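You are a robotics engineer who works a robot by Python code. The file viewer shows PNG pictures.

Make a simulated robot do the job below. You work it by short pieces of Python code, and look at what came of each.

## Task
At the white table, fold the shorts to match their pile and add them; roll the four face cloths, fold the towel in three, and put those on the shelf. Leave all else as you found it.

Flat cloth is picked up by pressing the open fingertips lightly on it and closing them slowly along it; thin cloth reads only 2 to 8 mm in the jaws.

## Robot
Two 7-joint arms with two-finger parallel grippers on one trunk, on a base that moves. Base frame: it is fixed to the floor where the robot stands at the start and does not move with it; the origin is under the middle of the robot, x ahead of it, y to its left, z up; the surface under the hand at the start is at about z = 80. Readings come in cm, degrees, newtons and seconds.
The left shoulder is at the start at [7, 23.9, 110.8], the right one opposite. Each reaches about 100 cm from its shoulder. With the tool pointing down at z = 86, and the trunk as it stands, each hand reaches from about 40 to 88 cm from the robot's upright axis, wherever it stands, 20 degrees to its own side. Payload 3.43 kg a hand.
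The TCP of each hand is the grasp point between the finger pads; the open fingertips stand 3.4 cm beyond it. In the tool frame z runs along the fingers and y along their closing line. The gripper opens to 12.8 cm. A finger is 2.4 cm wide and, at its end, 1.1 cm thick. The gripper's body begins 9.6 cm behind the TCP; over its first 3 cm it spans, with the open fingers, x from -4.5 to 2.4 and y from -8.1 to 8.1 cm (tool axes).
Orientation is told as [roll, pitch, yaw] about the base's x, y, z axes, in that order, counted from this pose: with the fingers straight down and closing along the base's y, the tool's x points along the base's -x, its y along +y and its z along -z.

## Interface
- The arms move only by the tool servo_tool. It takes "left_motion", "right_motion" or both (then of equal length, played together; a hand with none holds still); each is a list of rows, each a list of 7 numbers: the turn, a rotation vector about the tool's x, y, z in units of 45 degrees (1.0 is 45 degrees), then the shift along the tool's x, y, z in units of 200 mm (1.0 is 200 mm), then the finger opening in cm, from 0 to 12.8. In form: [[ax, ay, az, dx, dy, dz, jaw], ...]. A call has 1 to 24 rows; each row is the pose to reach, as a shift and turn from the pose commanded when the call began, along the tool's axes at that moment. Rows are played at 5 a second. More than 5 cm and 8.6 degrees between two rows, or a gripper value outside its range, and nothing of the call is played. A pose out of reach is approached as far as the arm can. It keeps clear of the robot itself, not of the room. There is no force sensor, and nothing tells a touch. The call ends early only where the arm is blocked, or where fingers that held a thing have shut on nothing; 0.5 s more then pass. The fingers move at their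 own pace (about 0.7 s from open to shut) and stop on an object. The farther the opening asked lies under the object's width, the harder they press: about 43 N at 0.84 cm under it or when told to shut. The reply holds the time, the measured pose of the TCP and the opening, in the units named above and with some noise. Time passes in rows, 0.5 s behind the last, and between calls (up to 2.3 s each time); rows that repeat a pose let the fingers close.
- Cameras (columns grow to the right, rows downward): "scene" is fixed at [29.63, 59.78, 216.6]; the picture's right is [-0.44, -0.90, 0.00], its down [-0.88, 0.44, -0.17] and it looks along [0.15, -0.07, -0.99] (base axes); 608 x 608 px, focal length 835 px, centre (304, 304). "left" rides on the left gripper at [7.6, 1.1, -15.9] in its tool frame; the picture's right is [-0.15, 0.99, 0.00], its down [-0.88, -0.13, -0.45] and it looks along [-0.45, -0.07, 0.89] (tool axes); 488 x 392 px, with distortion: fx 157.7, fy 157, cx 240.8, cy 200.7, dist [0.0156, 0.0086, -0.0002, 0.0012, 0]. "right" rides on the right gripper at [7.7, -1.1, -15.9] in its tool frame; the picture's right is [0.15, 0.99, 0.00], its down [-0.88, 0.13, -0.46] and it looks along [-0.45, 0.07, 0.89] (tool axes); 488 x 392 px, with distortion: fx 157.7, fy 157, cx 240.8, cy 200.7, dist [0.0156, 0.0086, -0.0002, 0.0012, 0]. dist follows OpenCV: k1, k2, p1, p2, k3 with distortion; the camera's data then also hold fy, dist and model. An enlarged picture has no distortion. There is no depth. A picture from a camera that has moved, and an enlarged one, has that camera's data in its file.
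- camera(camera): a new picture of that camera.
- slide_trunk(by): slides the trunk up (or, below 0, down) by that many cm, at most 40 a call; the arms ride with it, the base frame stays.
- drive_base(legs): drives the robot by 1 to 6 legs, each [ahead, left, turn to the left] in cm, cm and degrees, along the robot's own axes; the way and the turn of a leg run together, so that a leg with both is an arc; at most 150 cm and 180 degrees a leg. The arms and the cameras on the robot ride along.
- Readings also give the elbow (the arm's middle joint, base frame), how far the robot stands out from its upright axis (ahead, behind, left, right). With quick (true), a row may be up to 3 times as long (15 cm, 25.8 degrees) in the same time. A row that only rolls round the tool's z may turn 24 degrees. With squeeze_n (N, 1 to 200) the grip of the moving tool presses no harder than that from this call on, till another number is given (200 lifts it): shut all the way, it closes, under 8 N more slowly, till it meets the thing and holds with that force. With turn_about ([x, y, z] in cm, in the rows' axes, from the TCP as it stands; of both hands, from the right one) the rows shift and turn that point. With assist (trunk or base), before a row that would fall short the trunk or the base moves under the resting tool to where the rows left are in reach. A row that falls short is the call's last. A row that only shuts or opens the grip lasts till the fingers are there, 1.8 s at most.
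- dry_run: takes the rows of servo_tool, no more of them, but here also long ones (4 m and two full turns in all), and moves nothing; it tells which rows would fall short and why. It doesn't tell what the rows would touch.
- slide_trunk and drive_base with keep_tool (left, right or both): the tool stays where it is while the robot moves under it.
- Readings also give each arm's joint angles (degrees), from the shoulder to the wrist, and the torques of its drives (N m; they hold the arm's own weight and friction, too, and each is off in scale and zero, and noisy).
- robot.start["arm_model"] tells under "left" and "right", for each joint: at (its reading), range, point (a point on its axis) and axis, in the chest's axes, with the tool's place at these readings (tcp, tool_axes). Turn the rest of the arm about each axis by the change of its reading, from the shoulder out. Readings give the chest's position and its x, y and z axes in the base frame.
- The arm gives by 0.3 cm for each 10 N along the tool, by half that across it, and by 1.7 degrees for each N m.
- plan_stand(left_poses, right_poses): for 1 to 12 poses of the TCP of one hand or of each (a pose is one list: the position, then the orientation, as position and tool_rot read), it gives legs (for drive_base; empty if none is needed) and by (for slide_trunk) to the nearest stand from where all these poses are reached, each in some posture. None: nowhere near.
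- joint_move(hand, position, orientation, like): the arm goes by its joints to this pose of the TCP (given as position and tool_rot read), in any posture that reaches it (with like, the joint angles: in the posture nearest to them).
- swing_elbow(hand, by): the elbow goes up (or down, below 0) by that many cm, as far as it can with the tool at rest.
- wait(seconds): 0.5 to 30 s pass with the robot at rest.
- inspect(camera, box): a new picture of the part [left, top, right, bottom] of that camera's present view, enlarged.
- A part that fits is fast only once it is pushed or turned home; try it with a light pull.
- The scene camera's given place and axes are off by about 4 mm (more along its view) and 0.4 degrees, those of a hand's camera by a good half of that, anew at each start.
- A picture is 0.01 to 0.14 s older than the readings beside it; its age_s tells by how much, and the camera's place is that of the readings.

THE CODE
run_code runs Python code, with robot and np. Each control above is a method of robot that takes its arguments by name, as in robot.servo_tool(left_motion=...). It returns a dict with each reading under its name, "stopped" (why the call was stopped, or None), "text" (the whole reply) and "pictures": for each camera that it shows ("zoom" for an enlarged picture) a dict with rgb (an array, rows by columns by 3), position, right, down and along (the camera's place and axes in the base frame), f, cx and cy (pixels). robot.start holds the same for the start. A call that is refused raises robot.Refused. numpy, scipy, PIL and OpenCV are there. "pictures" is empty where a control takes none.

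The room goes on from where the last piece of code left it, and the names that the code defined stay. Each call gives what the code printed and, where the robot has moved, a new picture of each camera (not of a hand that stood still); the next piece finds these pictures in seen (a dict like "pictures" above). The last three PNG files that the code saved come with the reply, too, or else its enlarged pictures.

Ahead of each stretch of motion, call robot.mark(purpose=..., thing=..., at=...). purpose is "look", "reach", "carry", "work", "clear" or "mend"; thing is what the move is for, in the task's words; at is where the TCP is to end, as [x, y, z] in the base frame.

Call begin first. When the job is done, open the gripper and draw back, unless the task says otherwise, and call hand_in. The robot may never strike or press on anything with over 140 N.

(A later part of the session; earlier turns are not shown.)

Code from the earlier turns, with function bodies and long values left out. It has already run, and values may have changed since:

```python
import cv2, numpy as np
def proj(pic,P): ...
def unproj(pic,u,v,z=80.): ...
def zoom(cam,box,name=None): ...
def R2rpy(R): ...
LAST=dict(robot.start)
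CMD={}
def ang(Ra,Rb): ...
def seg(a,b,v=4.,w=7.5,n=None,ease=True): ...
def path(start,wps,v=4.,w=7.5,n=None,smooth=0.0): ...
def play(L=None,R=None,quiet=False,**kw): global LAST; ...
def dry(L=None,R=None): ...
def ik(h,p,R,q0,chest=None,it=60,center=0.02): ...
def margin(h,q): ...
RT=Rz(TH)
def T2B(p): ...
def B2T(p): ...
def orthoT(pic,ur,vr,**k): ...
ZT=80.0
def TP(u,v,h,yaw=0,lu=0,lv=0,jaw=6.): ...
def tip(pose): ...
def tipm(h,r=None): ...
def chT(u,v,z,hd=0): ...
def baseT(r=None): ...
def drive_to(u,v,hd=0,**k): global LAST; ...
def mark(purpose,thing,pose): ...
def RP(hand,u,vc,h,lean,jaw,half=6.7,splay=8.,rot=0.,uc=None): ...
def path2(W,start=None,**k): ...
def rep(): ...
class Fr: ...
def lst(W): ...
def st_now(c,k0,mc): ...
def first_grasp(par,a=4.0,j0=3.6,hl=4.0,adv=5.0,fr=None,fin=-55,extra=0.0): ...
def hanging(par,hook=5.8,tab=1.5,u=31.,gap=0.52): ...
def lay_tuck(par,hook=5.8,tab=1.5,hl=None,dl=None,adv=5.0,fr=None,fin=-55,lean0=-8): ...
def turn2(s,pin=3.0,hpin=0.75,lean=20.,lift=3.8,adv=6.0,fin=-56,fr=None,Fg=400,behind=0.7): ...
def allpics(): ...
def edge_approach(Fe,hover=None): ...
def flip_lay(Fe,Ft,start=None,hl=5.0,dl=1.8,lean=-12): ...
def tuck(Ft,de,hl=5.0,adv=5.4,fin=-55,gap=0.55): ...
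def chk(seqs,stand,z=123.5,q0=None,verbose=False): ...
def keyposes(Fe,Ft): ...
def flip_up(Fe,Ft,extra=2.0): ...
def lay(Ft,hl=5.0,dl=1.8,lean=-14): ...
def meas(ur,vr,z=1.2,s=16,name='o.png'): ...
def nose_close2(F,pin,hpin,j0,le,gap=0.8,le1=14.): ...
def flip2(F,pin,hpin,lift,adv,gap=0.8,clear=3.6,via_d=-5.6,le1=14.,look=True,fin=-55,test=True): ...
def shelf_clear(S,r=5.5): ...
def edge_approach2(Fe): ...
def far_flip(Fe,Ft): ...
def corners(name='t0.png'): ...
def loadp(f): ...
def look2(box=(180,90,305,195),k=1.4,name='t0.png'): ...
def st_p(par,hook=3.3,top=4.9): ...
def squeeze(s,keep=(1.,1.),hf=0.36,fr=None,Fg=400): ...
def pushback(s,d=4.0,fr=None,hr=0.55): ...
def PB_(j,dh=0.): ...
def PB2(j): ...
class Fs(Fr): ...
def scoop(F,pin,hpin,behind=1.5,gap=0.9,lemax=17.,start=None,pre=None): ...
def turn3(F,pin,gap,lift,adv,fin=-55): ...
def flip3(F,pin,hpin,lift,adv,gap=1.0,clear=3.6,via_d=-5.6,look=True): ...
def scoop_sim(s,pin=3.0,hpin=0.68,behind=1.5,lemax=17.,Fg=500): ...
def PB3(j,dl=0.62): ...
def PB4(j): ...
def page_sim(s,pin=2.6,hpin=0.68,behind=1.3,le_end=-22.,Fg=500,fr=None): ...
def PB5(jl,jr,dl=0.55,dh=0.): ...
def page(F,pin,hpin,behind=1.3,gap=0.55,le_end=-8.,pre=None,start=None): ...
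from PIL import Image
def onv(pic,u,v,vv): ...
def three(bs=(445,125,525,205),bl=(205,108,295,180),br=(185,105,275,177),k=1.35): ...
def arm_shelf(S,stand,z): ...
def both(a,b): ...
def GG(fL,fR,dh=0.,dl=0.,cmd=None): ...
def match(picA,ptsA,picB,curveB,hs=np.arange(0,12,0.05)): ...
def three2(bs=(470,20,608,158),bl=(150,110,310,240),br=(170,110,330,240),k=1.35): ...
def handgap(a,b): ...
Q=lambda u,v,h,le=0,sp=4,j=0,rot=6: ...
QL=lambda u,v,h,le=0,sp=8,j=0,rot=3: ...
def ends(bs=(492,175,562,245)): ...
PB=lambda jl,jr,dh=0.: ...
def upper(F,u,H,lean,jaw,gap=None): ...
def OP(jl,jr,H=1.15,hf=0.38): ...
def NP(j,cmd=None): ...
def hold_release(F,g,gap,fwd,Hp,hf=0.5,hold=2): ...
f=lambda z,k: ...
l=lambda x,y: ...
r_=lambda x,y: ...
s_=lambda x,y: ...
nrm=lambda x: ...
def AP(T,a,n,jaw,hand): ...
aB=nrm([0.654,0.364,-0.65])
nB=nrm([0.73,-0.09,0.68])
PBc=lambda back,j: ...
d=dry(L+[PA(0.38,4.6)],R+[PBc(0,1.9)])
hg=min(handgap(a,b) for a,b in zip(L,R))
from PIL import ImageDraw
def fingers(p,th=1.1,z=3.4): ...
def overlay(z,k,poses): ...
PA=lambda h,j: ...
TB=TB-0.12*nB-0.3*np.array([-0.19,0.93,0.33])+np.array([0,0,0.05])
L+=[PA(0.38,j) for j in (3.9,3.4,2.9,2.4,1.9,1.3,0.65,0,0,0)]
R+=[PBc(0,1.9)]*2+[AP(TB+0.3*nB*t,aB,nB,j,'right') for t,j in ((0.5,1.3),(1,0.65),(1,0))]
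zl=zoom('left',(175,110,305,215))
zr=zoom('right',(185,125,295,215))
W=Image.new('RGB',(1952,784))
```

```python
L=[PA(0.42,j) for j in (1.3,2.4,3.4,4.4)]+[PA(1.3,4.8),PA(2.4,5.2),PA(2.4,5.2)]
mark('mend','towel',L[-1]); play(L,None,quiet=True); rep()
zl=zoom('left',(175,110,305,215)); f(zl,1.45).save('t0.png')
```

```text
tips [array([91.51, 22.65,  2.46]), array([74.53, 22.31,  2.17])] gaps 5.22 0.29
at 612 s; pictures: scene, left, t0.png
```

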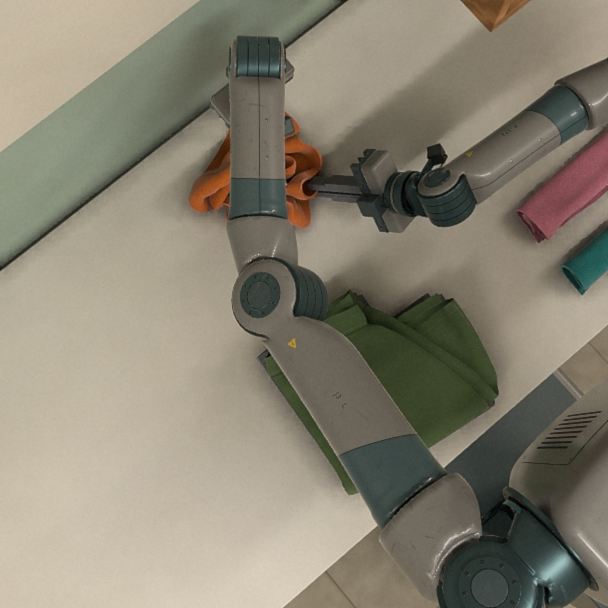

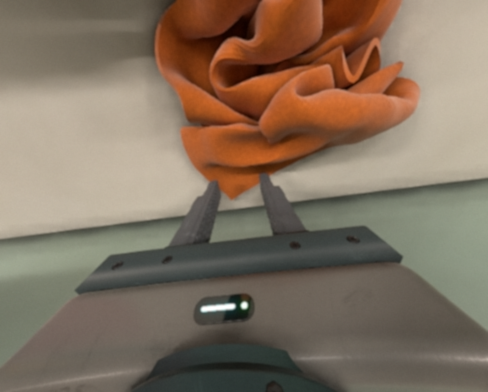

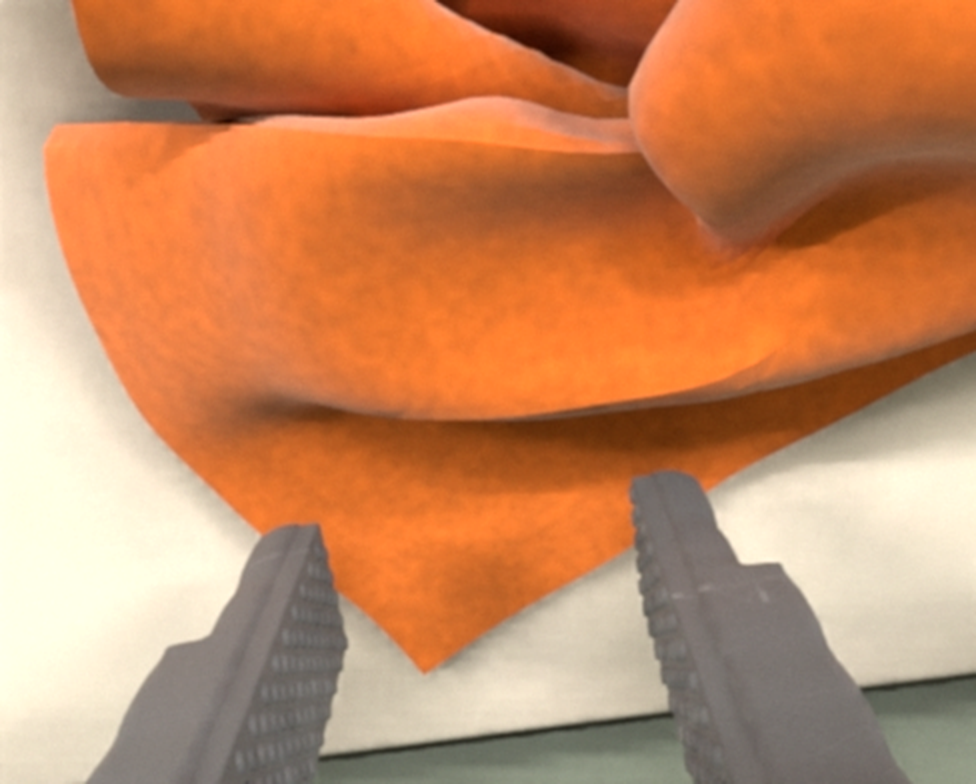

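```python
U=lambda x,y:B2T(unproj(zl,x/2,y/2,ZT+0.35))[:2]
Aa=U(427,672); e1=nrm(U(215,492)-Aa); e2=nrm(U(715,487)-Aa); print(Aa,e1,e2,np.degrees(np.arctan2(*e1[::-1])),np.degrees(np.arctan2(*e2[::-1])))
def wallgap(p):
    P=[p[0]+p[1]@np.array([x,y,z]) for x in (-4.5,2.4) for y in (-8.1,8.1) for z in (-9.6,-12.6)]+[p[0]+p[1]@np.array([x,y,z]) for x in (6,9.5) for y in (-2.7,2.7) for z in (-15.5,-19)]
    return round(97.5-max(max(B2T(q)[0] for q in P),B2T(p[0]-23.6*p[1][:,2])[0]+5.5),1)
cdir=nrm(e2+np.array([e1[1],-e1[0]]))   # closing direction, pointing into the cloth
ldir=np.array([-cdir[1],cdir[0]]); print(cdir,ldir)
def PA2(j,dh=0.,lean=18.,tilt=4.,pin=4.3,cmd=None,flip=False):
    c3=np.r_[cdir*np.cos(np.radians(tilt)),np.sin(np.radians(tilt))]; l3=np.r_[ldir,0.]
    up=np.cross(c3,l3); up*=np.sign(up[2]); a=-(up*np.cos(np.radians(lean))+l3*np.sin(np.radians(lean)))
    pad=np.r_[Aa+e1*1.9+cdir*pin,0.25+1.2*np.sin(np.radians(lean))+dh]; T=pad-c3*max(j,0.4)/2
    y=c3*(-1 if flip else 1); x=np.cross(y,a); Rr=RT@np.c_[x,y,a]
    return (T2B([T[0],T[1],ZT+T[2]])-3.4*Rr[:,2],Rr,j if cmd is None else cmd)
for fl in (False,True):
    p=PA2(4.8,flip=fl); print(fl,np.round(tip(p),2),np.round(R2rpy(p[1])),wallgap(p),wallgap(PA2(0.4,flip=fl)),handgap(p,CMD['right']),ang(p[1],CMD['left'][1]))
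    q,ep,er,pts=ik('left',p[0],p[1],np.array(LAST['left_joint angles'])+np.array([0,0,0,0,0,0,-130*fl]),it=60); print(np.round(q),ep,er)
```

```text
[95.21360341 20.79387705] [-0.83460565 -0.5508479 ] [-0.48742628  0.87316414] -146.57479835823762 119.1715584010484
[-0.51949495  0.85447352] [-0.85447352 -0.51949495]
False [92.64 21.38  0.45] [  4. -18.  44.] -0.1 1.1 10.5 32.25035105049541
[ 75. -22. -69.   3.  44. -72.  61.] 0.5938797711066821 0.34161948356345734
True [92.64 21.38  0.45] [  -4.   18. -136.] -0.0 1.1 10.5 150.6371235979766
[  74.  -17.  -75.   15.   48.  -76. -114.] 0.47623346762138924 0.2621420440656618
at 612 s; pictures: none, as the robot has not moved
```

```python
R=path(CMD['right'],[AP((71,18.5,7),(0.6,0.33,-0.73),(0.76,-0.1,0.62),0,'right'),RP('right',63,6,13,-28,0,half=0,splay=18,rot=-15)],v=2.4,smooth=2)
L=path(CMD['left'],[TP(89.5,23,9,8,-14,0,5),TP(85,22,13,25,-12,0,5)],n=len(R),smooth=1.5)
d=dry(L,R); hg=min(handgap(a,b) for a,b in zip(L,R)); print(d['text'][:200],hg,len(L),shelf_clear((L,R)))
if 'short' not in d['text'] and hg>2:
    mark('work','towel',R[-1]); play(L,R); rep()
```

```text
every row is in reach
every row is in reach 13.1 11 11.2
left [76.63, 41.35, 96.36] [-4.9, -10.8, 39.4] gap 5.22 err [-0.06  0.02  0.03] 0.4 q [72.2, 6.4, -63.6, 71.8, 54.3, -99.5, 80.3] elb [45.7, 60.6, 111.8]
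right [58.26, 19.64, 95.78] [-29.4, -15.9, 97.7] gap 0.29 err [ 0.01 -0.09 -0.08] 0.3 q [71.4, 50.4, -84.4, 142.3, 44.3, -83.1, 12.0] elb [52.5, -20.8, 114.3]
t 615.0 base [4.98, 23.67, 13.9] chest [5.58, 23.95, 123.46] stopped None
tips [array([84.94, 22.05, 13.03]), array([63.  ,  5.92, 12.93])] gaps 5.22 0.29
at 615 s; pictures: scene, right, left
```

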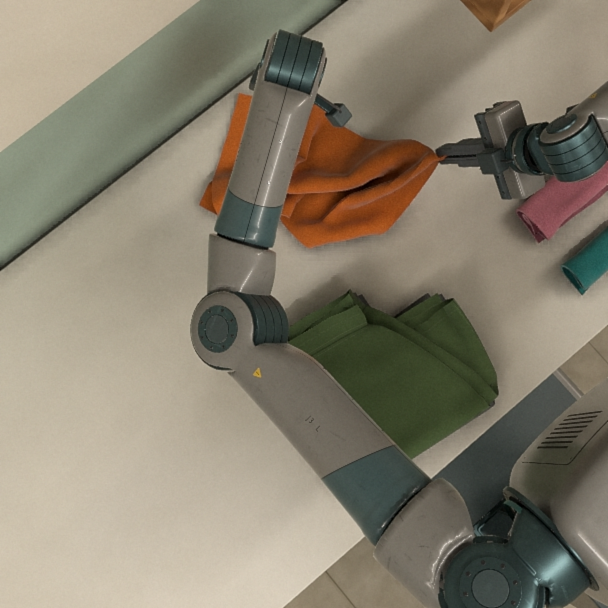

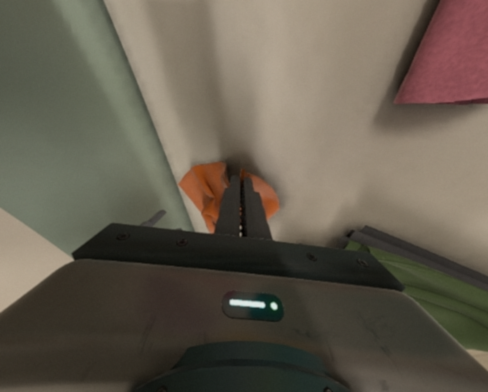

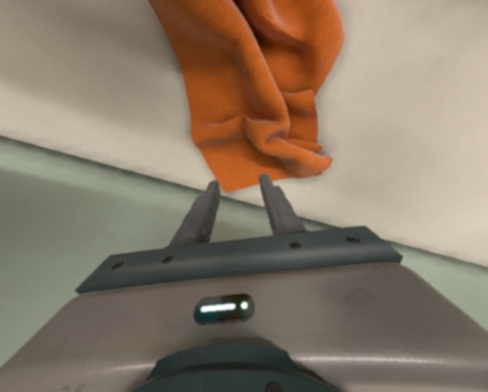

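```python
b=baseT(); mark('work','towel',T2B([60,-8,96])); drive_to(b[0]-3,b[1]-14,0); rep()
```

```text
left [77.06, 26.79, 96.38] [-4.9, -10.8, 39.1] gap 5.22 err [0. 0. 0.] 0.0 q [72.2, 6.3, -63.6, 71.7, 54.3, -99.5, 80.2] elb [46.2, 46.1, 111.8]
right [58.56, 5.17, 95.81] [-29.4, -15.9, 97.1] gap 0.29 err [0. 0. 0.] 0.0 q [71.4, 50.3, -84.3, 142.5, 44.1, -83.6, 12.5] elb [52.8, -35.2, 114.3]
t 617.4 base [5.5, 9.41, 13.7] chest [5.93, 9.66, 123.46] stopped None
baseT [7.6 7.8 0. ]
tips [array([81.91,  7.8 , 13.05]), array([59.87, -8.22, 12.96])] gaps 5.22 0.29
at 617 s; pictures: scene, right, left
```

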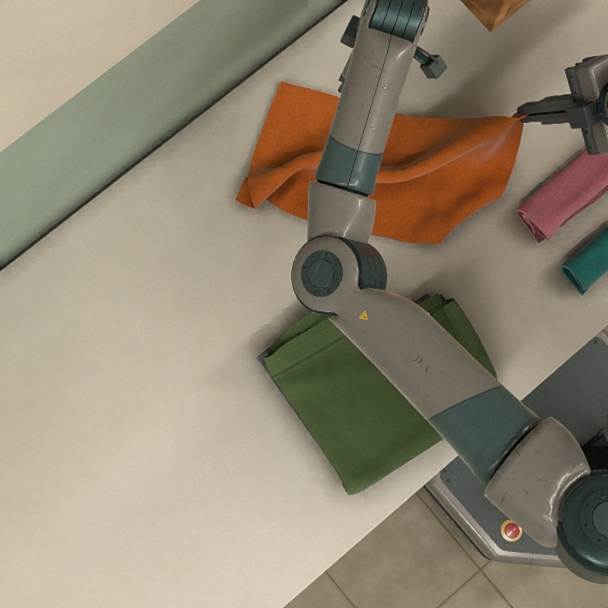

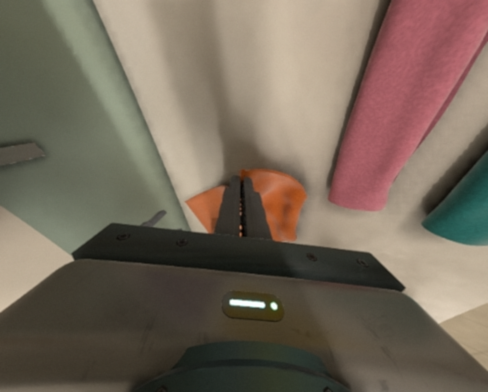

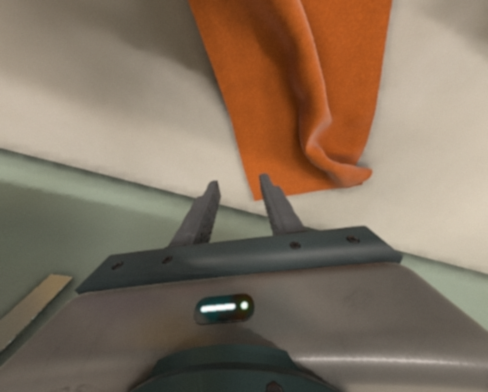

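```python
zt=zoom('scene',(225,10,545,330)); o=orthoT(zt,(45,100),(-15,45),z=ZT+0.4,s=18,grid=5)
pl=robot.camera(camera='left')['pictures']['left']; o2=orthoT(pl,(45,100),(-15,45),z=ZT+0.4,s=18,grid=5)
Image.fromarray(np.clip(np.hstack([o,o2])*1.35,0,255).astype(np.uint8)).save('o.png')
```

```text
at 617 s; pictures: none, as the robot has not moved
```

View o.png

```text
The path o.png is not an absolute path, it should start with `/`. Maybe you meant /o.png?
```

```python
import os; print(os.getcwd())
Image.fromarray(np.clip(np.hstack([o,o2])*1.35,0,255).astype(np.uint8)).resize((1944,891),Image.LANCZOS).save('o2.png')
```

```text
/workdir/runs/start0
at 617 s; pictures: o2.png
```

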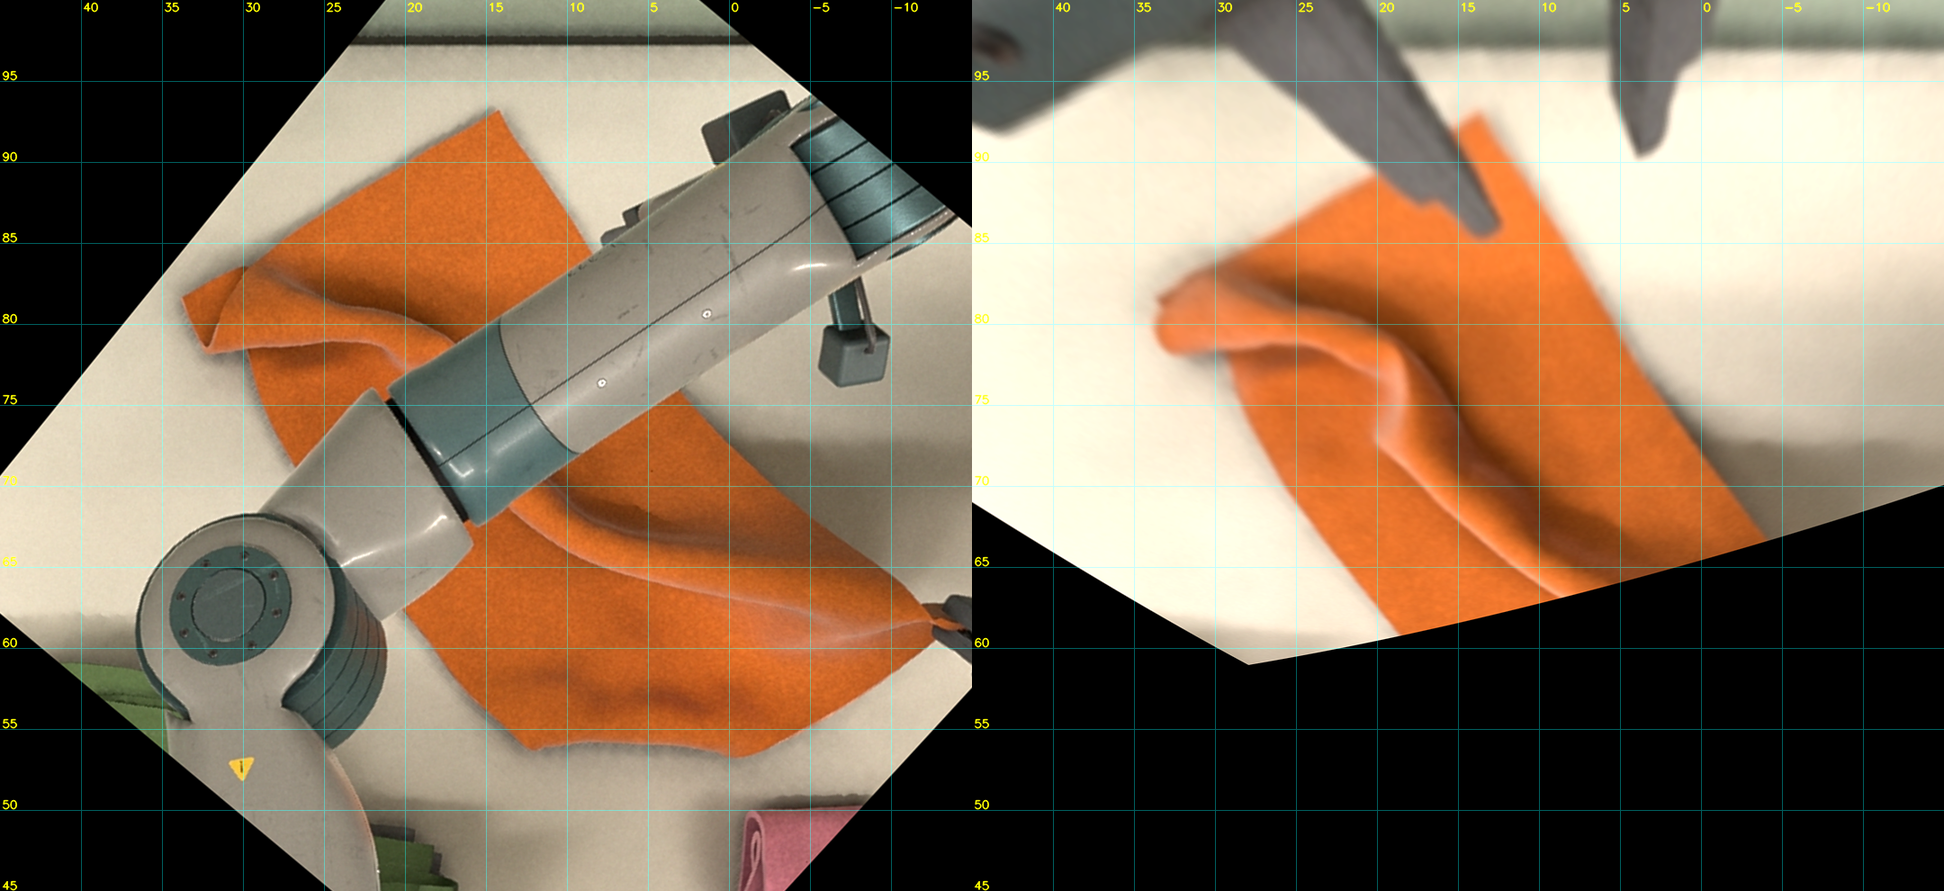

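```python
Aa=np.array([89.8,11.8]); e1=nrm([-0.81,-0.58]); cdir=np.array([e1[1],-e1[0]]); ldir=np.array([-cdir[1],cdir[0]]); print(cdir,ldir)
R=path(CMD['right'],[RP('right',59,-11.5,19,-18,0,half=0,splay=18,rot=-30)],n=7)
L=path(CMD['left'],[PA2(4.8,dh=4.0,lean=12)],n=7)
d=dry(L+[PA2(4.8,lean=12)],R+[R[-1]]); print(d['text'][:300],shelf_clear((L,R)),wallgap(PA2(4.8,lean=12)))
if 'short' not in d['text'] and shelf_clear((L,R))>2:
    mark('reach','towel',PA2(4.8)); play(L,R,quiet=True); rep()
    zl=zoom('left',(165,100,315,220)); overlay(zl,1.45,[(PA2(4.8,lean=12),'cyan')]).save('t1.png')
```

```text
[-0.58218731  0.81305469] [-0.81305469 -0.58218731]
every row is in reach
every row is in reach 3.6 3.7
tips [array([87.1 , 12.24,  4.3 ]), array([ 58.96, -11.46,  19.01])] gaps 4.91 0.29
at 619 s; pictures: scene, right, left, t1.png
```

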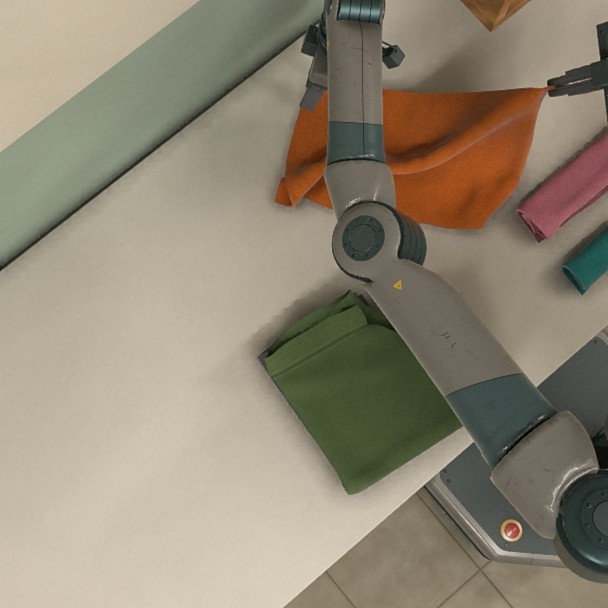

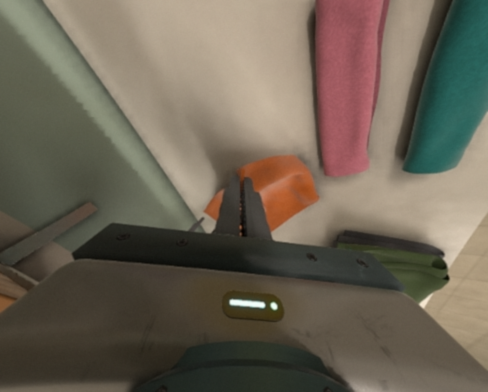

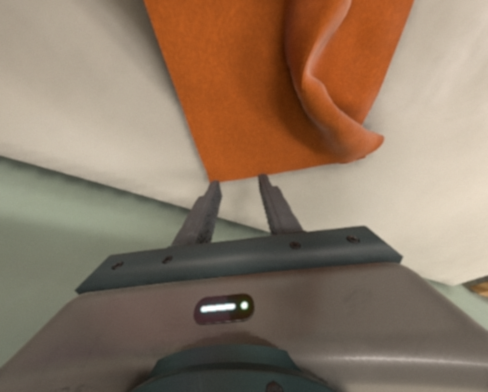

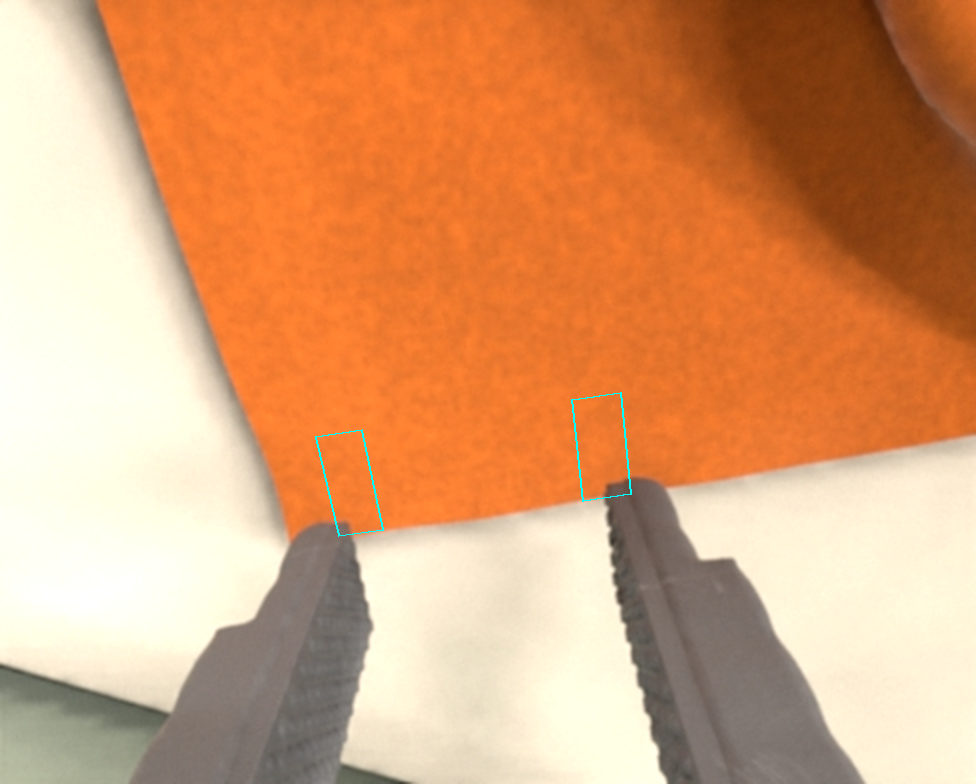

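```python
U=lambda x,y,h=0.35:B2T(unproj(zl,x/2,y/2,ZT+h))[:2]
Aa=U(292,543); e1=nrm(U(240,400,0.6)-Aa); e2=nrm(U(800,468)-Aa); print(Aa,np.degrees(np.arctan2(*e1[::-1])),np.degrees(np.arctan2(*e2[::-1])))
cdir=nrm(e2+np.array([e1[1],-e1[0]])); ldir=np.array([-cdir[1],cdir[0]])
k=dict(lean=8.,pin=4.2,tilt=3.)
L=path(CMD['left'],[PA2(4.8,dh=1.0,**k)],v=1.5); L+=seg(L[-1],PA2(4.8,**k),n=2)
L+=[PA2(j,**k) for j in (4.25,3.7,3.1,2.5,1.9,1.3,0.65)]+[PA2(0.4,cmd=0,**k)]*3
R=path(CMD['right'],[RP('right',59.5,-10.5,17.5,-18,0,half=0,splay=18,rot=-30)],n=4)
d=dry(L,R+[R[-1]]*(len(L)-4)); print(d['text'][:300],wallgap(L[5]))
if 'short' not in d['text'] and wallgap(L[5])>1.5:
    play(L,R,quiet=True,squeeze_n=35); rep()
    zl=zoom('left',(185,120,295,210)); f(zl,1.45).save('t1.png')
```

```text
[90.76715004  9.14605811] -143.26947058672621 123.6577834567317
left hand would fall short: row 4, 5, 6, 7, 8 (row 4: the arm is stretched; short by 0.7 cm and 1.0 degrees; another posture of the arm reaches the last pose; with assist the robot looks for a place from which the rows are in reach)
left hand would fall short: row 4, 5, 6, 7, 8 (row 4: the arm is stretched; short by 0.7 cm and 1.0 degrees; another posture of the arm reaches the last pose; with assist the robot looks for a place from which the rows are in reach) 2.1
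at 619 s; pictures: scene
```

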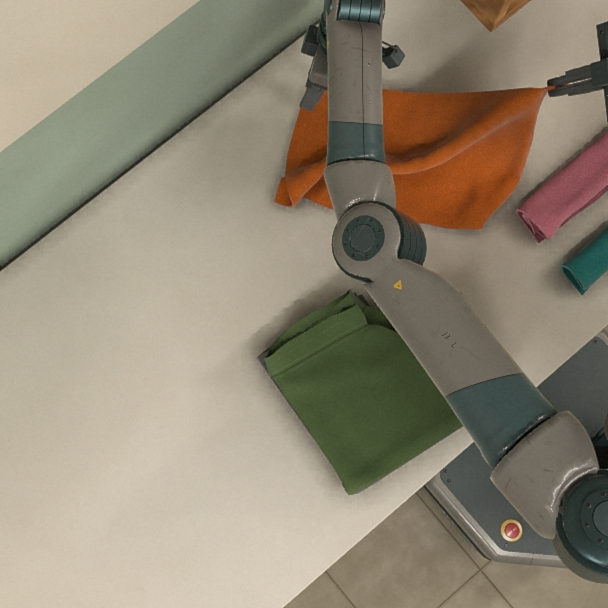

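```python
k=dict(lean=14.,pin=4.2,tilt=3.)
L=path(CMD['left'],[PA2(4.8,dh=1.0,**k)],v=1.5); L+=seg(L[-1],PA2(4.8,**k),n=2)
L+=[PA2(j,**k) for j in (4.25,3.7,3.1,2.5,1.9,1.3,0.65)]+[PA2(0.4,cmd=0,**k)]*3
d=dry(L,R+[R[-1]]*(len(L)-4)); print(d['text'][:300],wallgap(L[5]),shelf_clear((L,R)))
if 'short' not in d['text'] and wallgap(L[5])>1.5:
    play(L,R,quiet=True,squeeze_n=35); rep()
    zl=zoom('left',(185,120,295,210)); f(zl,1.45).save('t1.png')
```

```text
every row is in reach
every row is in reach 3.2 4.7
tips [array([86.96, 11.16,  0.61]), array([ 59.42, -10.56,  17.52])] gaps 0.45 0.29
at 623 s; pictures: scene, right, left, t1.png
```

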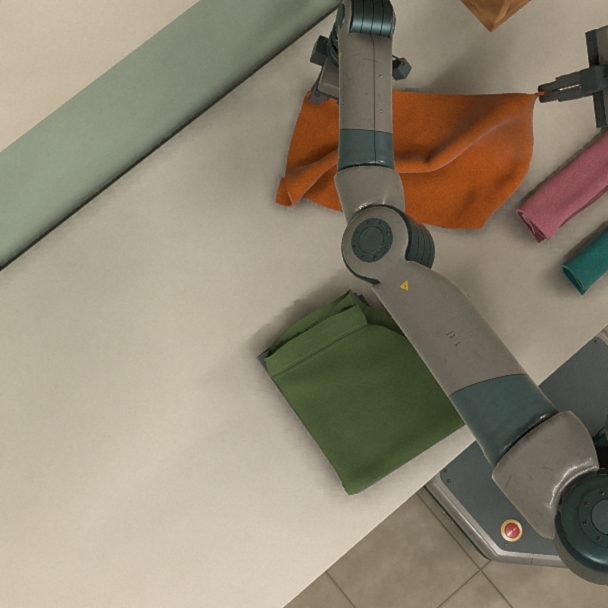

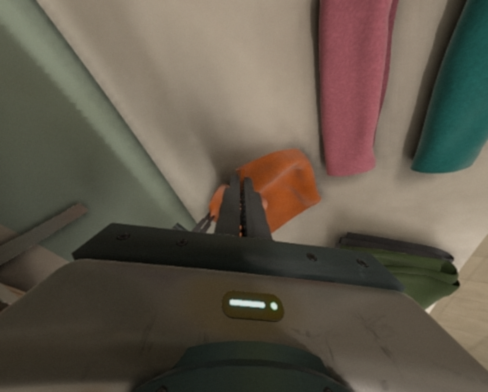

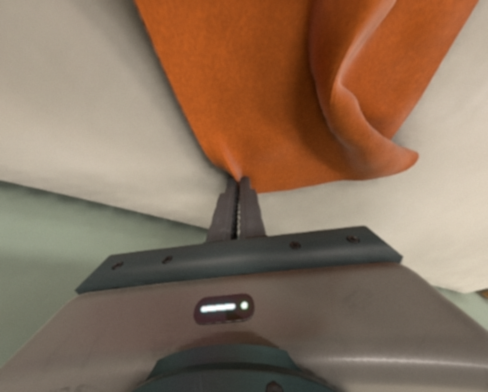

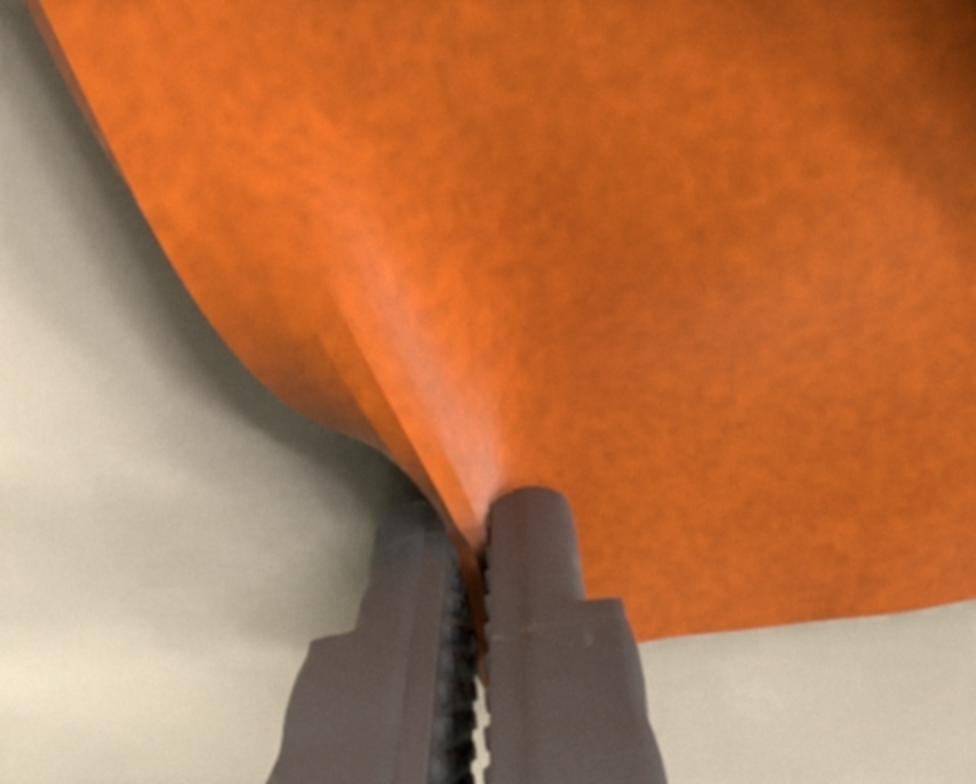

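```python
def HP(uc,v,h,rot=0.,sep=41.,lv=0.,yl=0.,yr=10.,lul=-8.,lur=0.,dhl=0.):
    e=np.array([np.cos(np.radians(rot)),np.sin(np.radians(rot))])*sep/2
    return (TP(uc+e[0],v+e[1],h+dhl,yl+rot,lul,lv,0),TP(uc-e[0],v-e[1],h,yr+rot,lur,lv,0))
def score(seq,stand,z):
    ch=chT(stand[0],stand[1],z,stand[2]); m=99; e=0; who=None
    for i,h in enumerate(('left','right')):
        q=np.array([74,25,-75,100,55,-90,50] if h=='left' else [74,35,-80,125,55,-90,60],float)
        for k,pp in enumerate(seq):
            q,ep,er,pts=ik(h,pp[i][0],pp[i][1],q,ch,it=25); e=max(e,ep,er/3); mm=margin(h,q)
            if mm[0]<m: m=mm[0]; who=(h[0],k,mm[1])
    return round(e,1),m,who
import itertools
for name,seq in (('right',[HP(59,95,30),HP(59,82,14),HP(59,68,2)]),('left',[HP(59,65,30),HP(59,78,14),HP(59,92,2)])):
    res=[]
    for ub,vb,hd in itertools.product((-8,-3,2),(76,84,92,100),(0,-15,-30)):
        res.append((score(seq,(ub,vb,hd),123.5),(ub,vb,hd)))
    res.sort(key=lambda x:(x[0][0]>0.3,-x[0][1] if x[0][0]<=0.3 else x[0][0])); print(name); [print('  ',r) for r in res[:7]]
```

```text
right
   ((0.0, 15, ('l', 0, 6)), (2, 100, -30))
   ((0.0, 10, ('r', 2, 4)), (2, 76, 0))
   ((0.0, 10, ('r', 0, 2)), (2, 84, -15))
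   ((0.0, 8, ('r', 0, 2)), (2, 92, -30))
   ((0.0, 6, ('r', 0, 2)), (-3, 92, -30))
   ((0.8, 10, ('r', 0, 2)), (-3, 84, -15))
   ((1.0, 1, ('l', 2, 4)), (2, 92, -15))
left
   ((0.0, 13, ('r', 2, 2)), (2, 84, -15))
   ((0.0, 10, ('r', 2, 2)), (2, 92, -30))
   ((0.0, 9, ('r', 2, 2)), (-3, 92, -30))
   ((0.0, 3, ('r', 2, 2)), (-3, 76, -15))
   ((0.0, 3, ('r', 2, 2)), (2, 76, -15))
   ((0.0, 2, ('l', 0, 2)), (2, 76, 0))
   ((0.3, 1, ('r', 2, 2)), (-3, 84, -30))
at 623 s; pictures: none, as the robot has not moved
```

```python
W1=(TP(84,16,14,28,-11,-4,0),RP('right',56,-8,23,-14,0,half=0,splay=15,rot=-38))
W2=(TP(82,21,33,20,-10,0,0),TP(48,0,35,35,-4,-10,0))
W3=HP(63.5,22,37,rot=8,sep=40.5,yr=8); W3=(W3[0],TP(43.4,19.2,37,18,0,-12,0))
S=path2([W1,W2,W3],v=3.6,smooth=4)
sep=[round(float(np.linalg.norm(tip(a)-tip(b))),1) for a,b in zip(*S)]
d=dry(*S); print(d['text'][:400],shelf_clear(S),min(wallgap(p) for p in S[0]),sep,np.round(R2rpy(CMD['right'][1])),np.round(R2rpy(W1[1][1])),np.round(R2rpy(W2[1][1])))
if 'short' not in d['text'] and max(sep)<41.5 and shelf_clear(S)>2:
    mark('carry','towel',W3[0]); play(*S); rep()
```

```text
every row is in reach
every row is in reach 6.0 5.2 [39.4, 39.8, 40.2, 40.5, 40.9, 41.3, 41.4, 40.4, 39.3, 38.6, 38.6, 39.3, 40.5] [-19. -17.  79.] [-14. -15.  69.] [ 6. -9. 48.]
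left [74.78, 43.86, 120.26] [-1.3, -8.0, 21.9] gap 0.42 err [-0.06  0.08 -0.11] 0.2 q [101.0, 21.7, -76.0, 65.3, 86.0, -104.5, 51.6] elb [42.4, 56.6, 132.1]
right [37.7, 28.28, 120.29] [11.3, -3.6, 31.3] gap 0.29 err [-0.09  0.04 -0.04] 0.2 q [107.5, 5.9, -71.9, 118.4, 109.4, -87.9, 98.9] elb [57.6, -3.6, 137.4]
t 626.5 base [5.5, 9.41, 13.7] chest [5.91, 9.84, 123.46] stopped None
tips [array([83.52, 24.9 , 36.89]), array([43.32, 19.25, 36.96])] gaps 0.42 0.29
at 627 s; pictures: scene, right, left
```

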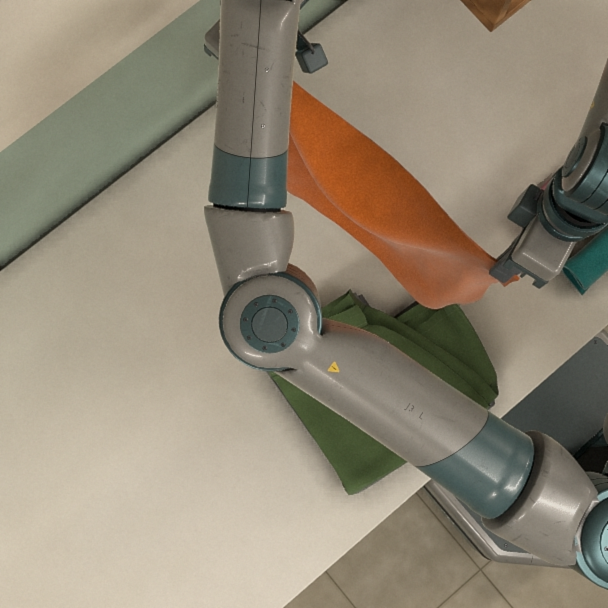

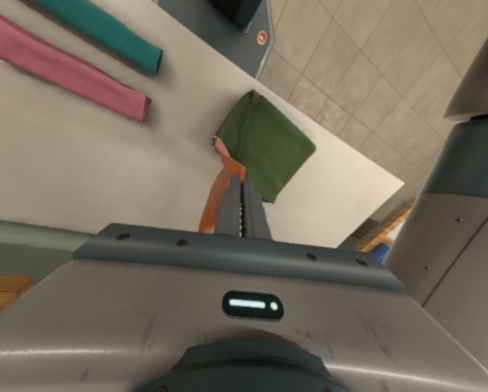

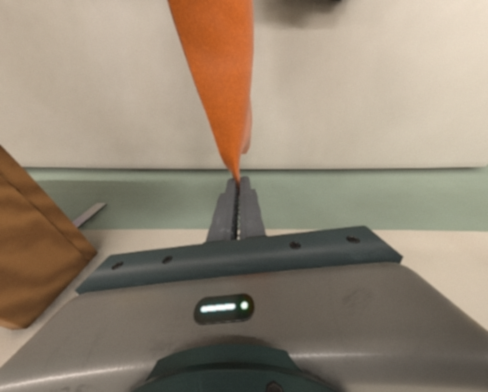

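```python
ps=robot.camera(camera='scene')['pictures']['scene']
for z in (15,30): print(z,[np.round(B2T(unproj(ps,x,y,z)),1).tolist() for x,y in ((420,490),(483,560),(545,565))])
prr=robot.camera(camera='right')['pictures']['right']
for z in (15,30): print(z,[np.round(B2T(unproj(prr,x,y,z)),1).tolist() for x,y in ((256,78),(272,50),(268,0))])
```

```text
15 [[17.2, 36.9, 15.0], [-4.1, 36.1, 15.0], [-14.2, 25.8, 15.0]]
30 [[19.2, 37.9, 30.0], [-0.6, 37.2, 30.0], [-10.0, 27.7, 30.0]]
15 [[12.0, 35.0, 15.0], [-3.2, 37.1, 15.0], [-16.7, 25.3, 15.0]]
30 [[15.0, 32.1, 30.0], [1.8, 34.0, 30.0], [-10.1, 23.6, 30.0]]
at 629 s; pictures: none, as the robot has not moved
```

```python
mark('carry','towel',T2B([78,88,115])); drive_to(1.0,69,0)
H1=(TP(79.0,88,32,0,-8,-2,0),TP(36.8,88,32,12,0,-14,0))
S=path2([H1],v=2.0); d=dry(*S); print(d['text'][:300])
if 'short' not in d['text']: play(*S); rep()
```

```text
left [53.94, 102.08, 120.3] [-1.4, -8.0, 22.0] gap 0.42 err [0. 0. 0.] 0.0 q [101.0, 21.6, -76.0, 65.1, 86.0, -104.5, 51.5] elb [21.6, 114.7, 132.1]
right [16.81, 86.5, 120.31] [11.2, -3.6, 31.3] gap 0.29 err [0. 0. 0.] 0.0 q [107.5, 5.9, -71.9, 118.4, 109.4, -87.9, 98.9] elb [36.8, 54.5, 137.4]
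t 633.2 base [-15.36, 67.95, 13.7] chest [-14.99, 68.09, 123.46] stopped None
baseT [ 1.2 69.7  0. ]
every row is in reach
every row is in reach
left [55.53, 103.86, 115.34] [1.9, -8.1, 13.7] gap 0.42 err [ 0.04 -0.11 -0.02] 0.2 q [97.5, 21.6, -77.8, 63.3, 82.5, -101.5, 40.9] elb [22.0, 114.8, 129.6]
right [15.17, 93.31, 115.35] [13.7, -2.8, 25.4] gap 0.29 err [ 0.05 -0.1   0.05] 0.1 q [104.2, -2.0, -77.6, 113.8, 101.1, -82.5, 106.1] elb [35.9, 60.5, 134.7]
t 635.0 base [-15.37, 67.95, 13.7] chest [-14.97, 68.04, 123.46] stopped None
tips [array([79.02, 87.88, 31.98]), array([36.82, 87.89, 32.05])] gaps 0.42 0.29
at 635 s; pictures: scene, right, left
```

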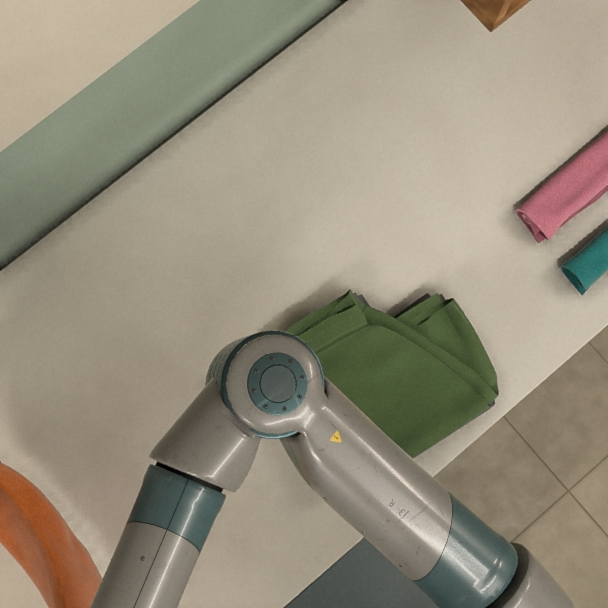

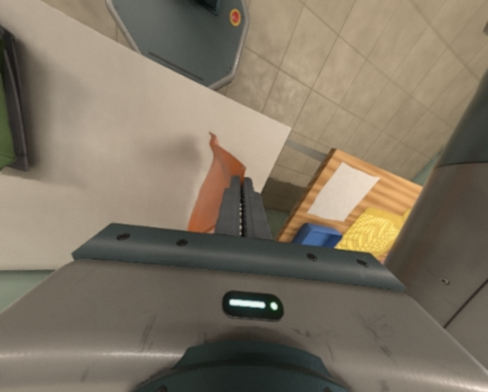

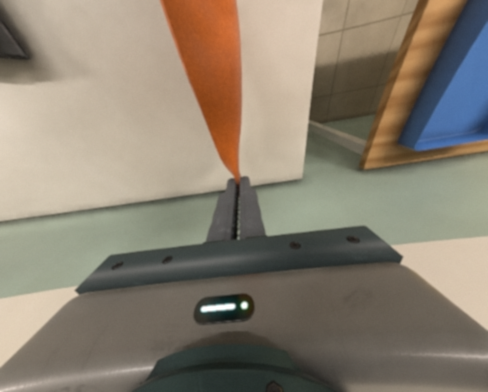

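```python
def lines(z,k,Ls,size=None):
    im=Image.fromarray(np.clip(z['rgb']*k,0,255).astype(np.uint8)); s=2 if size is None else size/im.size[0]
    im=im.resize((int(im.size[0]*s),int(im.size[1]*s)),Image.LANCZOS); dr=ImageDraw.Draw(im)
    for a,b,c in Ls:
        P=np.array([T2B(np.array(x)+[0,0,ZT]) for x in np.linspace(a,b,40)]); q=proj(z,P)*s; q=q[q[:,0]>-3000]
        dr.line([tuple(x) for x in q],fill=c,width=1)
    return im
a,b=tipm('left'),tipm('right'); dn=np.array([0,0,-27.])
Ls=[(a,b,'cyan'),(a,a+dn,'blue'),(b,b+dn,'blue'),(a+dn,b+dn,'white')]
z1=zoom('left',(100,0,350,200)); z2=zoom('right',(160,115,310,240)); z3=zoom('scene',(0,440,168,608))
W=Image.new('RGB',(1952,1400)); W.paste(lines(z1,1.3,Ls),(0,0)); W.paste(lines(z2,1.4,Ls),(976,0)); W.paste(lines(z3,1.3,Ls,size=608),(0,790)); W.save('t0.png')
```

```text
at 638 s; pictures: t0.png
```

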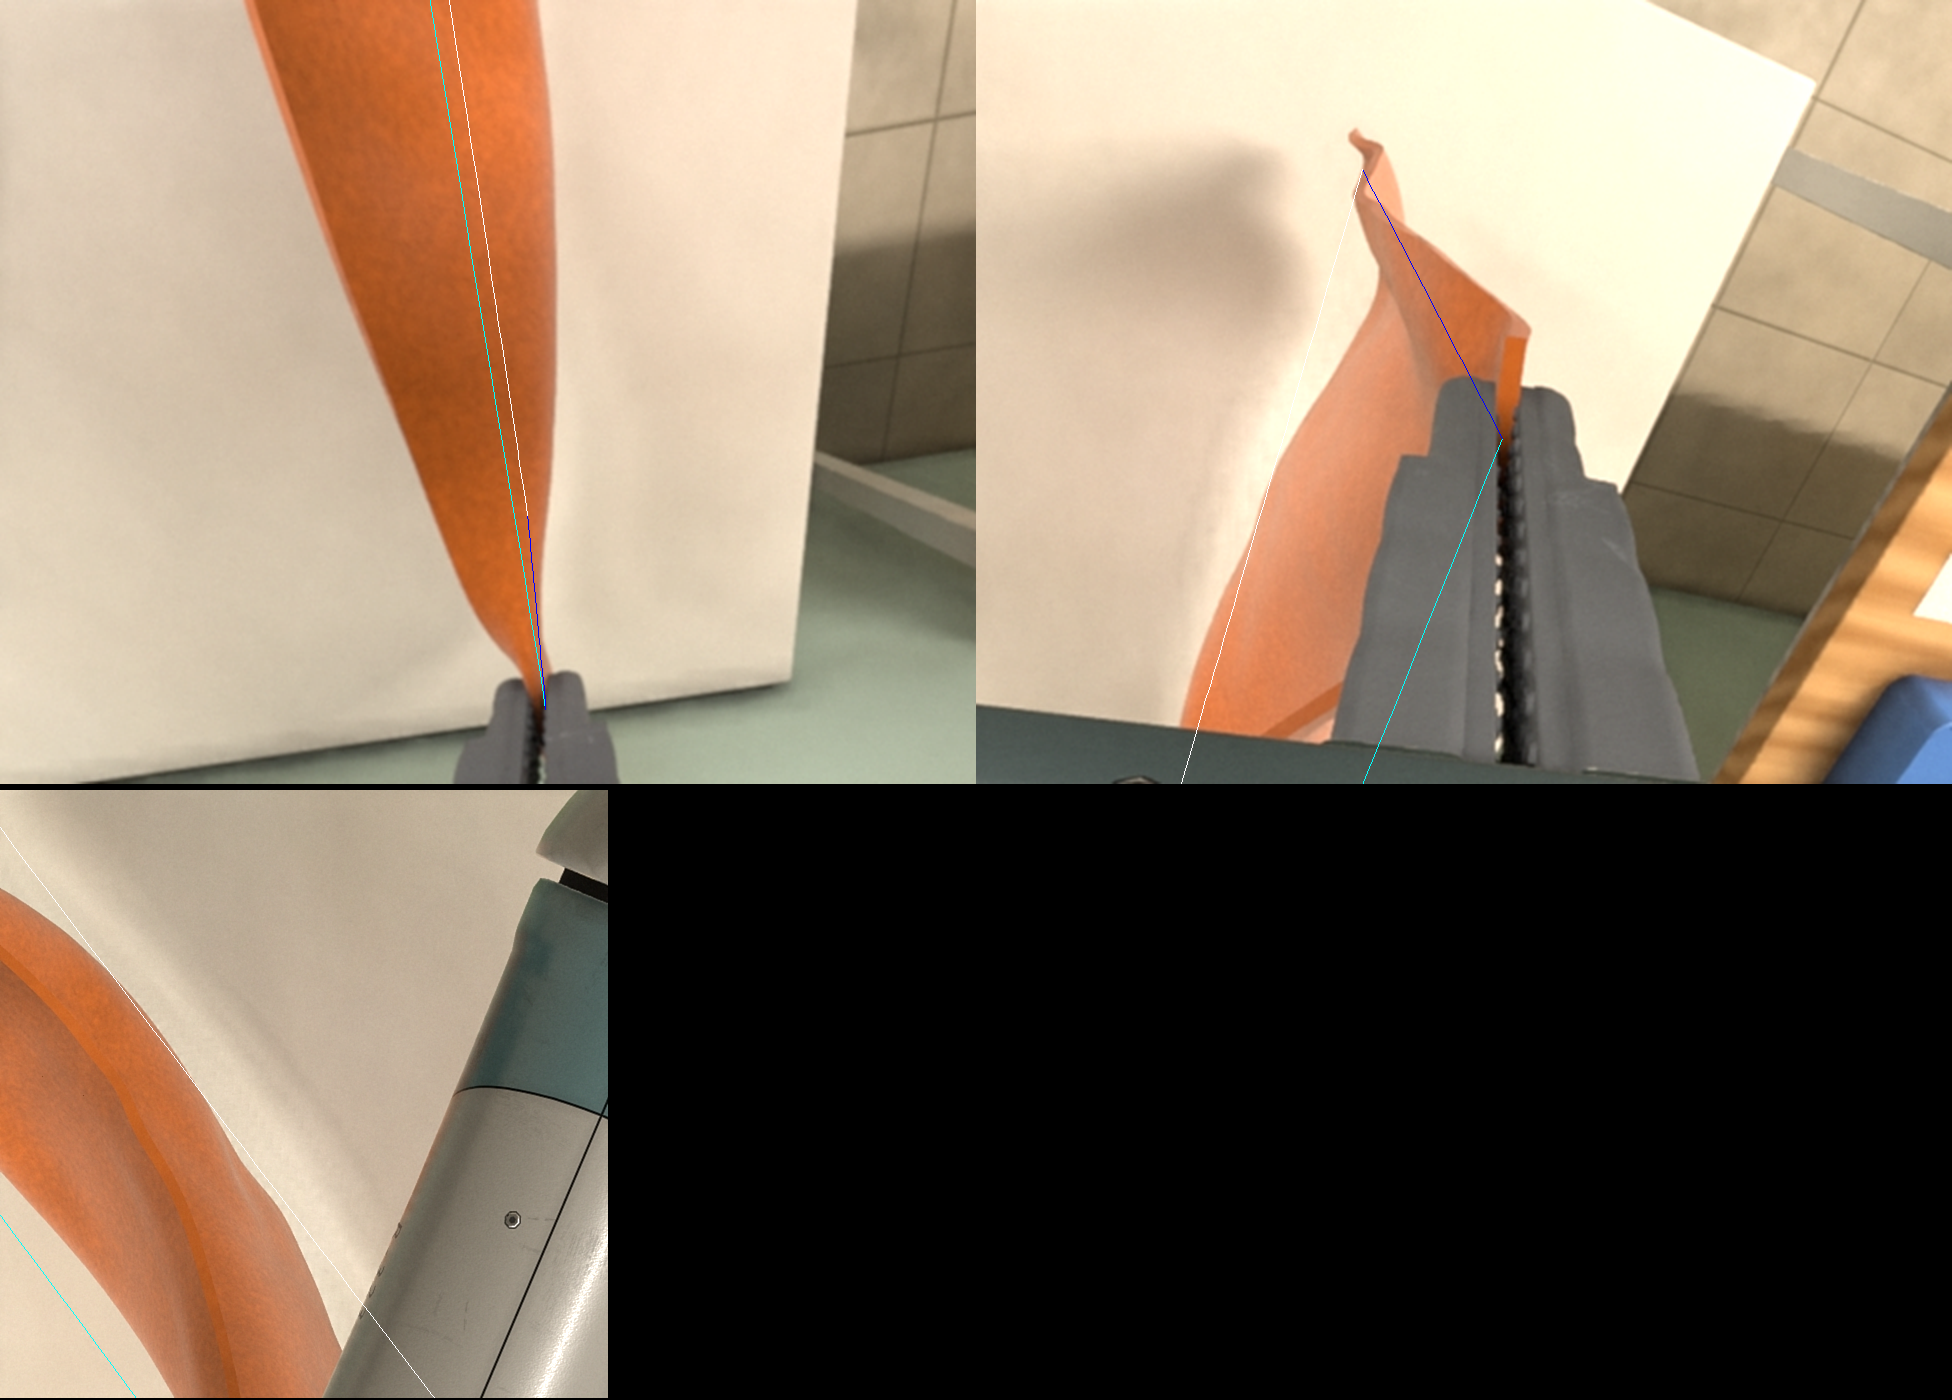

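```python
HL=lambda v,h,lv=0,j=0,lu=-9:TP(80.6,v,h,0,lu,lv,j)
HR=lambda v,h,lv=-14,j=0,lu=3:TP(36.7,v,h,6,lu,lv,j)
S=path2([(HL(88,28.5,-2),HR(88,30)),(HL(85.5,24,-2),HR(85,25)),(HL(74,12.5,-2),HR(72.5,13,-18,lu=6)),(HL(64.5,3.5,0),HR(62.5,3.8,-22,lu=8)),(HL(61.7,0.8,0),HR(59.8,1.3,-22,lu=8))],v=2.4,smooth=1.5)
d=dry(*S); print(d['text'][:400],len(S[0]))
if 'short' not in d['text']:
    mark('work','towel',S[0][-1]); play(*S); rep()
```

```text
every row is in reach
every row is in reach 20
left [63.3, 78.73, 84.08] [0.3, -8.9, 13.6] gap 0.42 err [ 0.11 -0.17 -0.08] 0.3 q [76.0, -19.6, -80.3, 11.6, 68.0, -72.3, 32.7] elb [26.9, 84.9, 114.5]
right [22.33, 65.45, 84.47] [22.9, 5.4, 20.8] gap 0.29 err [ 0.08 -0.21  0.05] 0.2 q [70.6, 47.1, -101.0, 134.7, 70.9, -60.0, 82.1] elb [32.6, 24.8, 112.5]
t 643.9 base [-15.37, 67.95, 13.7] chest [-14.95, 67.77, 123.48] stopped None
tips [array([80.66, 61.52,  0.72]), array([36.73, 59.58,  1.35])] gaps 0.42 0.29
at 644 s; pictures: scene, right, left
```

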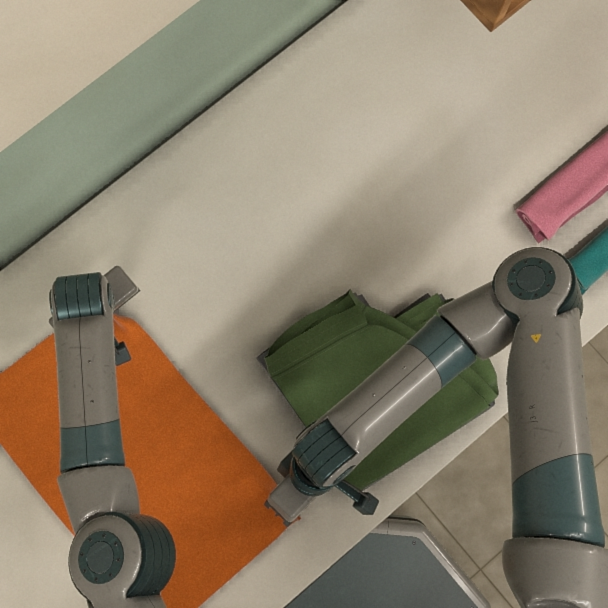

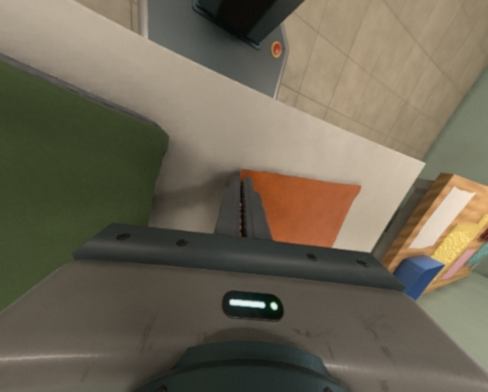

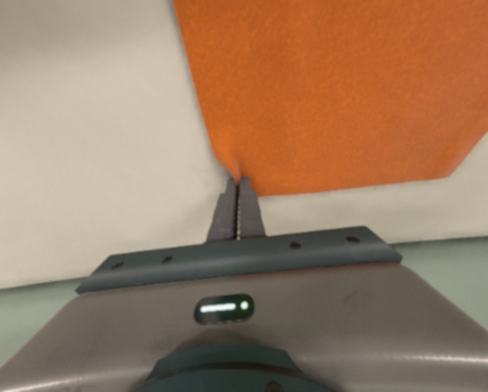

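```python
pl=robot.camera(camera='left')['pictures']['left']; pr=robot.camera(camera='right')['pictures']['right']; ps=robot.camera(camera='scene')['pictures']['scene']
oo=[orthoT(p,(28,90),(52,98),z=ZT+0.4,s=14,grid=5) for p in (pl,pr,ps)]
Image.fromarray(np.clip(np.hstack(oo)*1.3,0,255).astype(np.uint8)).save('o3.png')
z1=zoom('left',(390,100,488,200)); f(z1,1.4).save('t2.png')
```

```text
at 644 s; pictures: o3.png, t2.png
```

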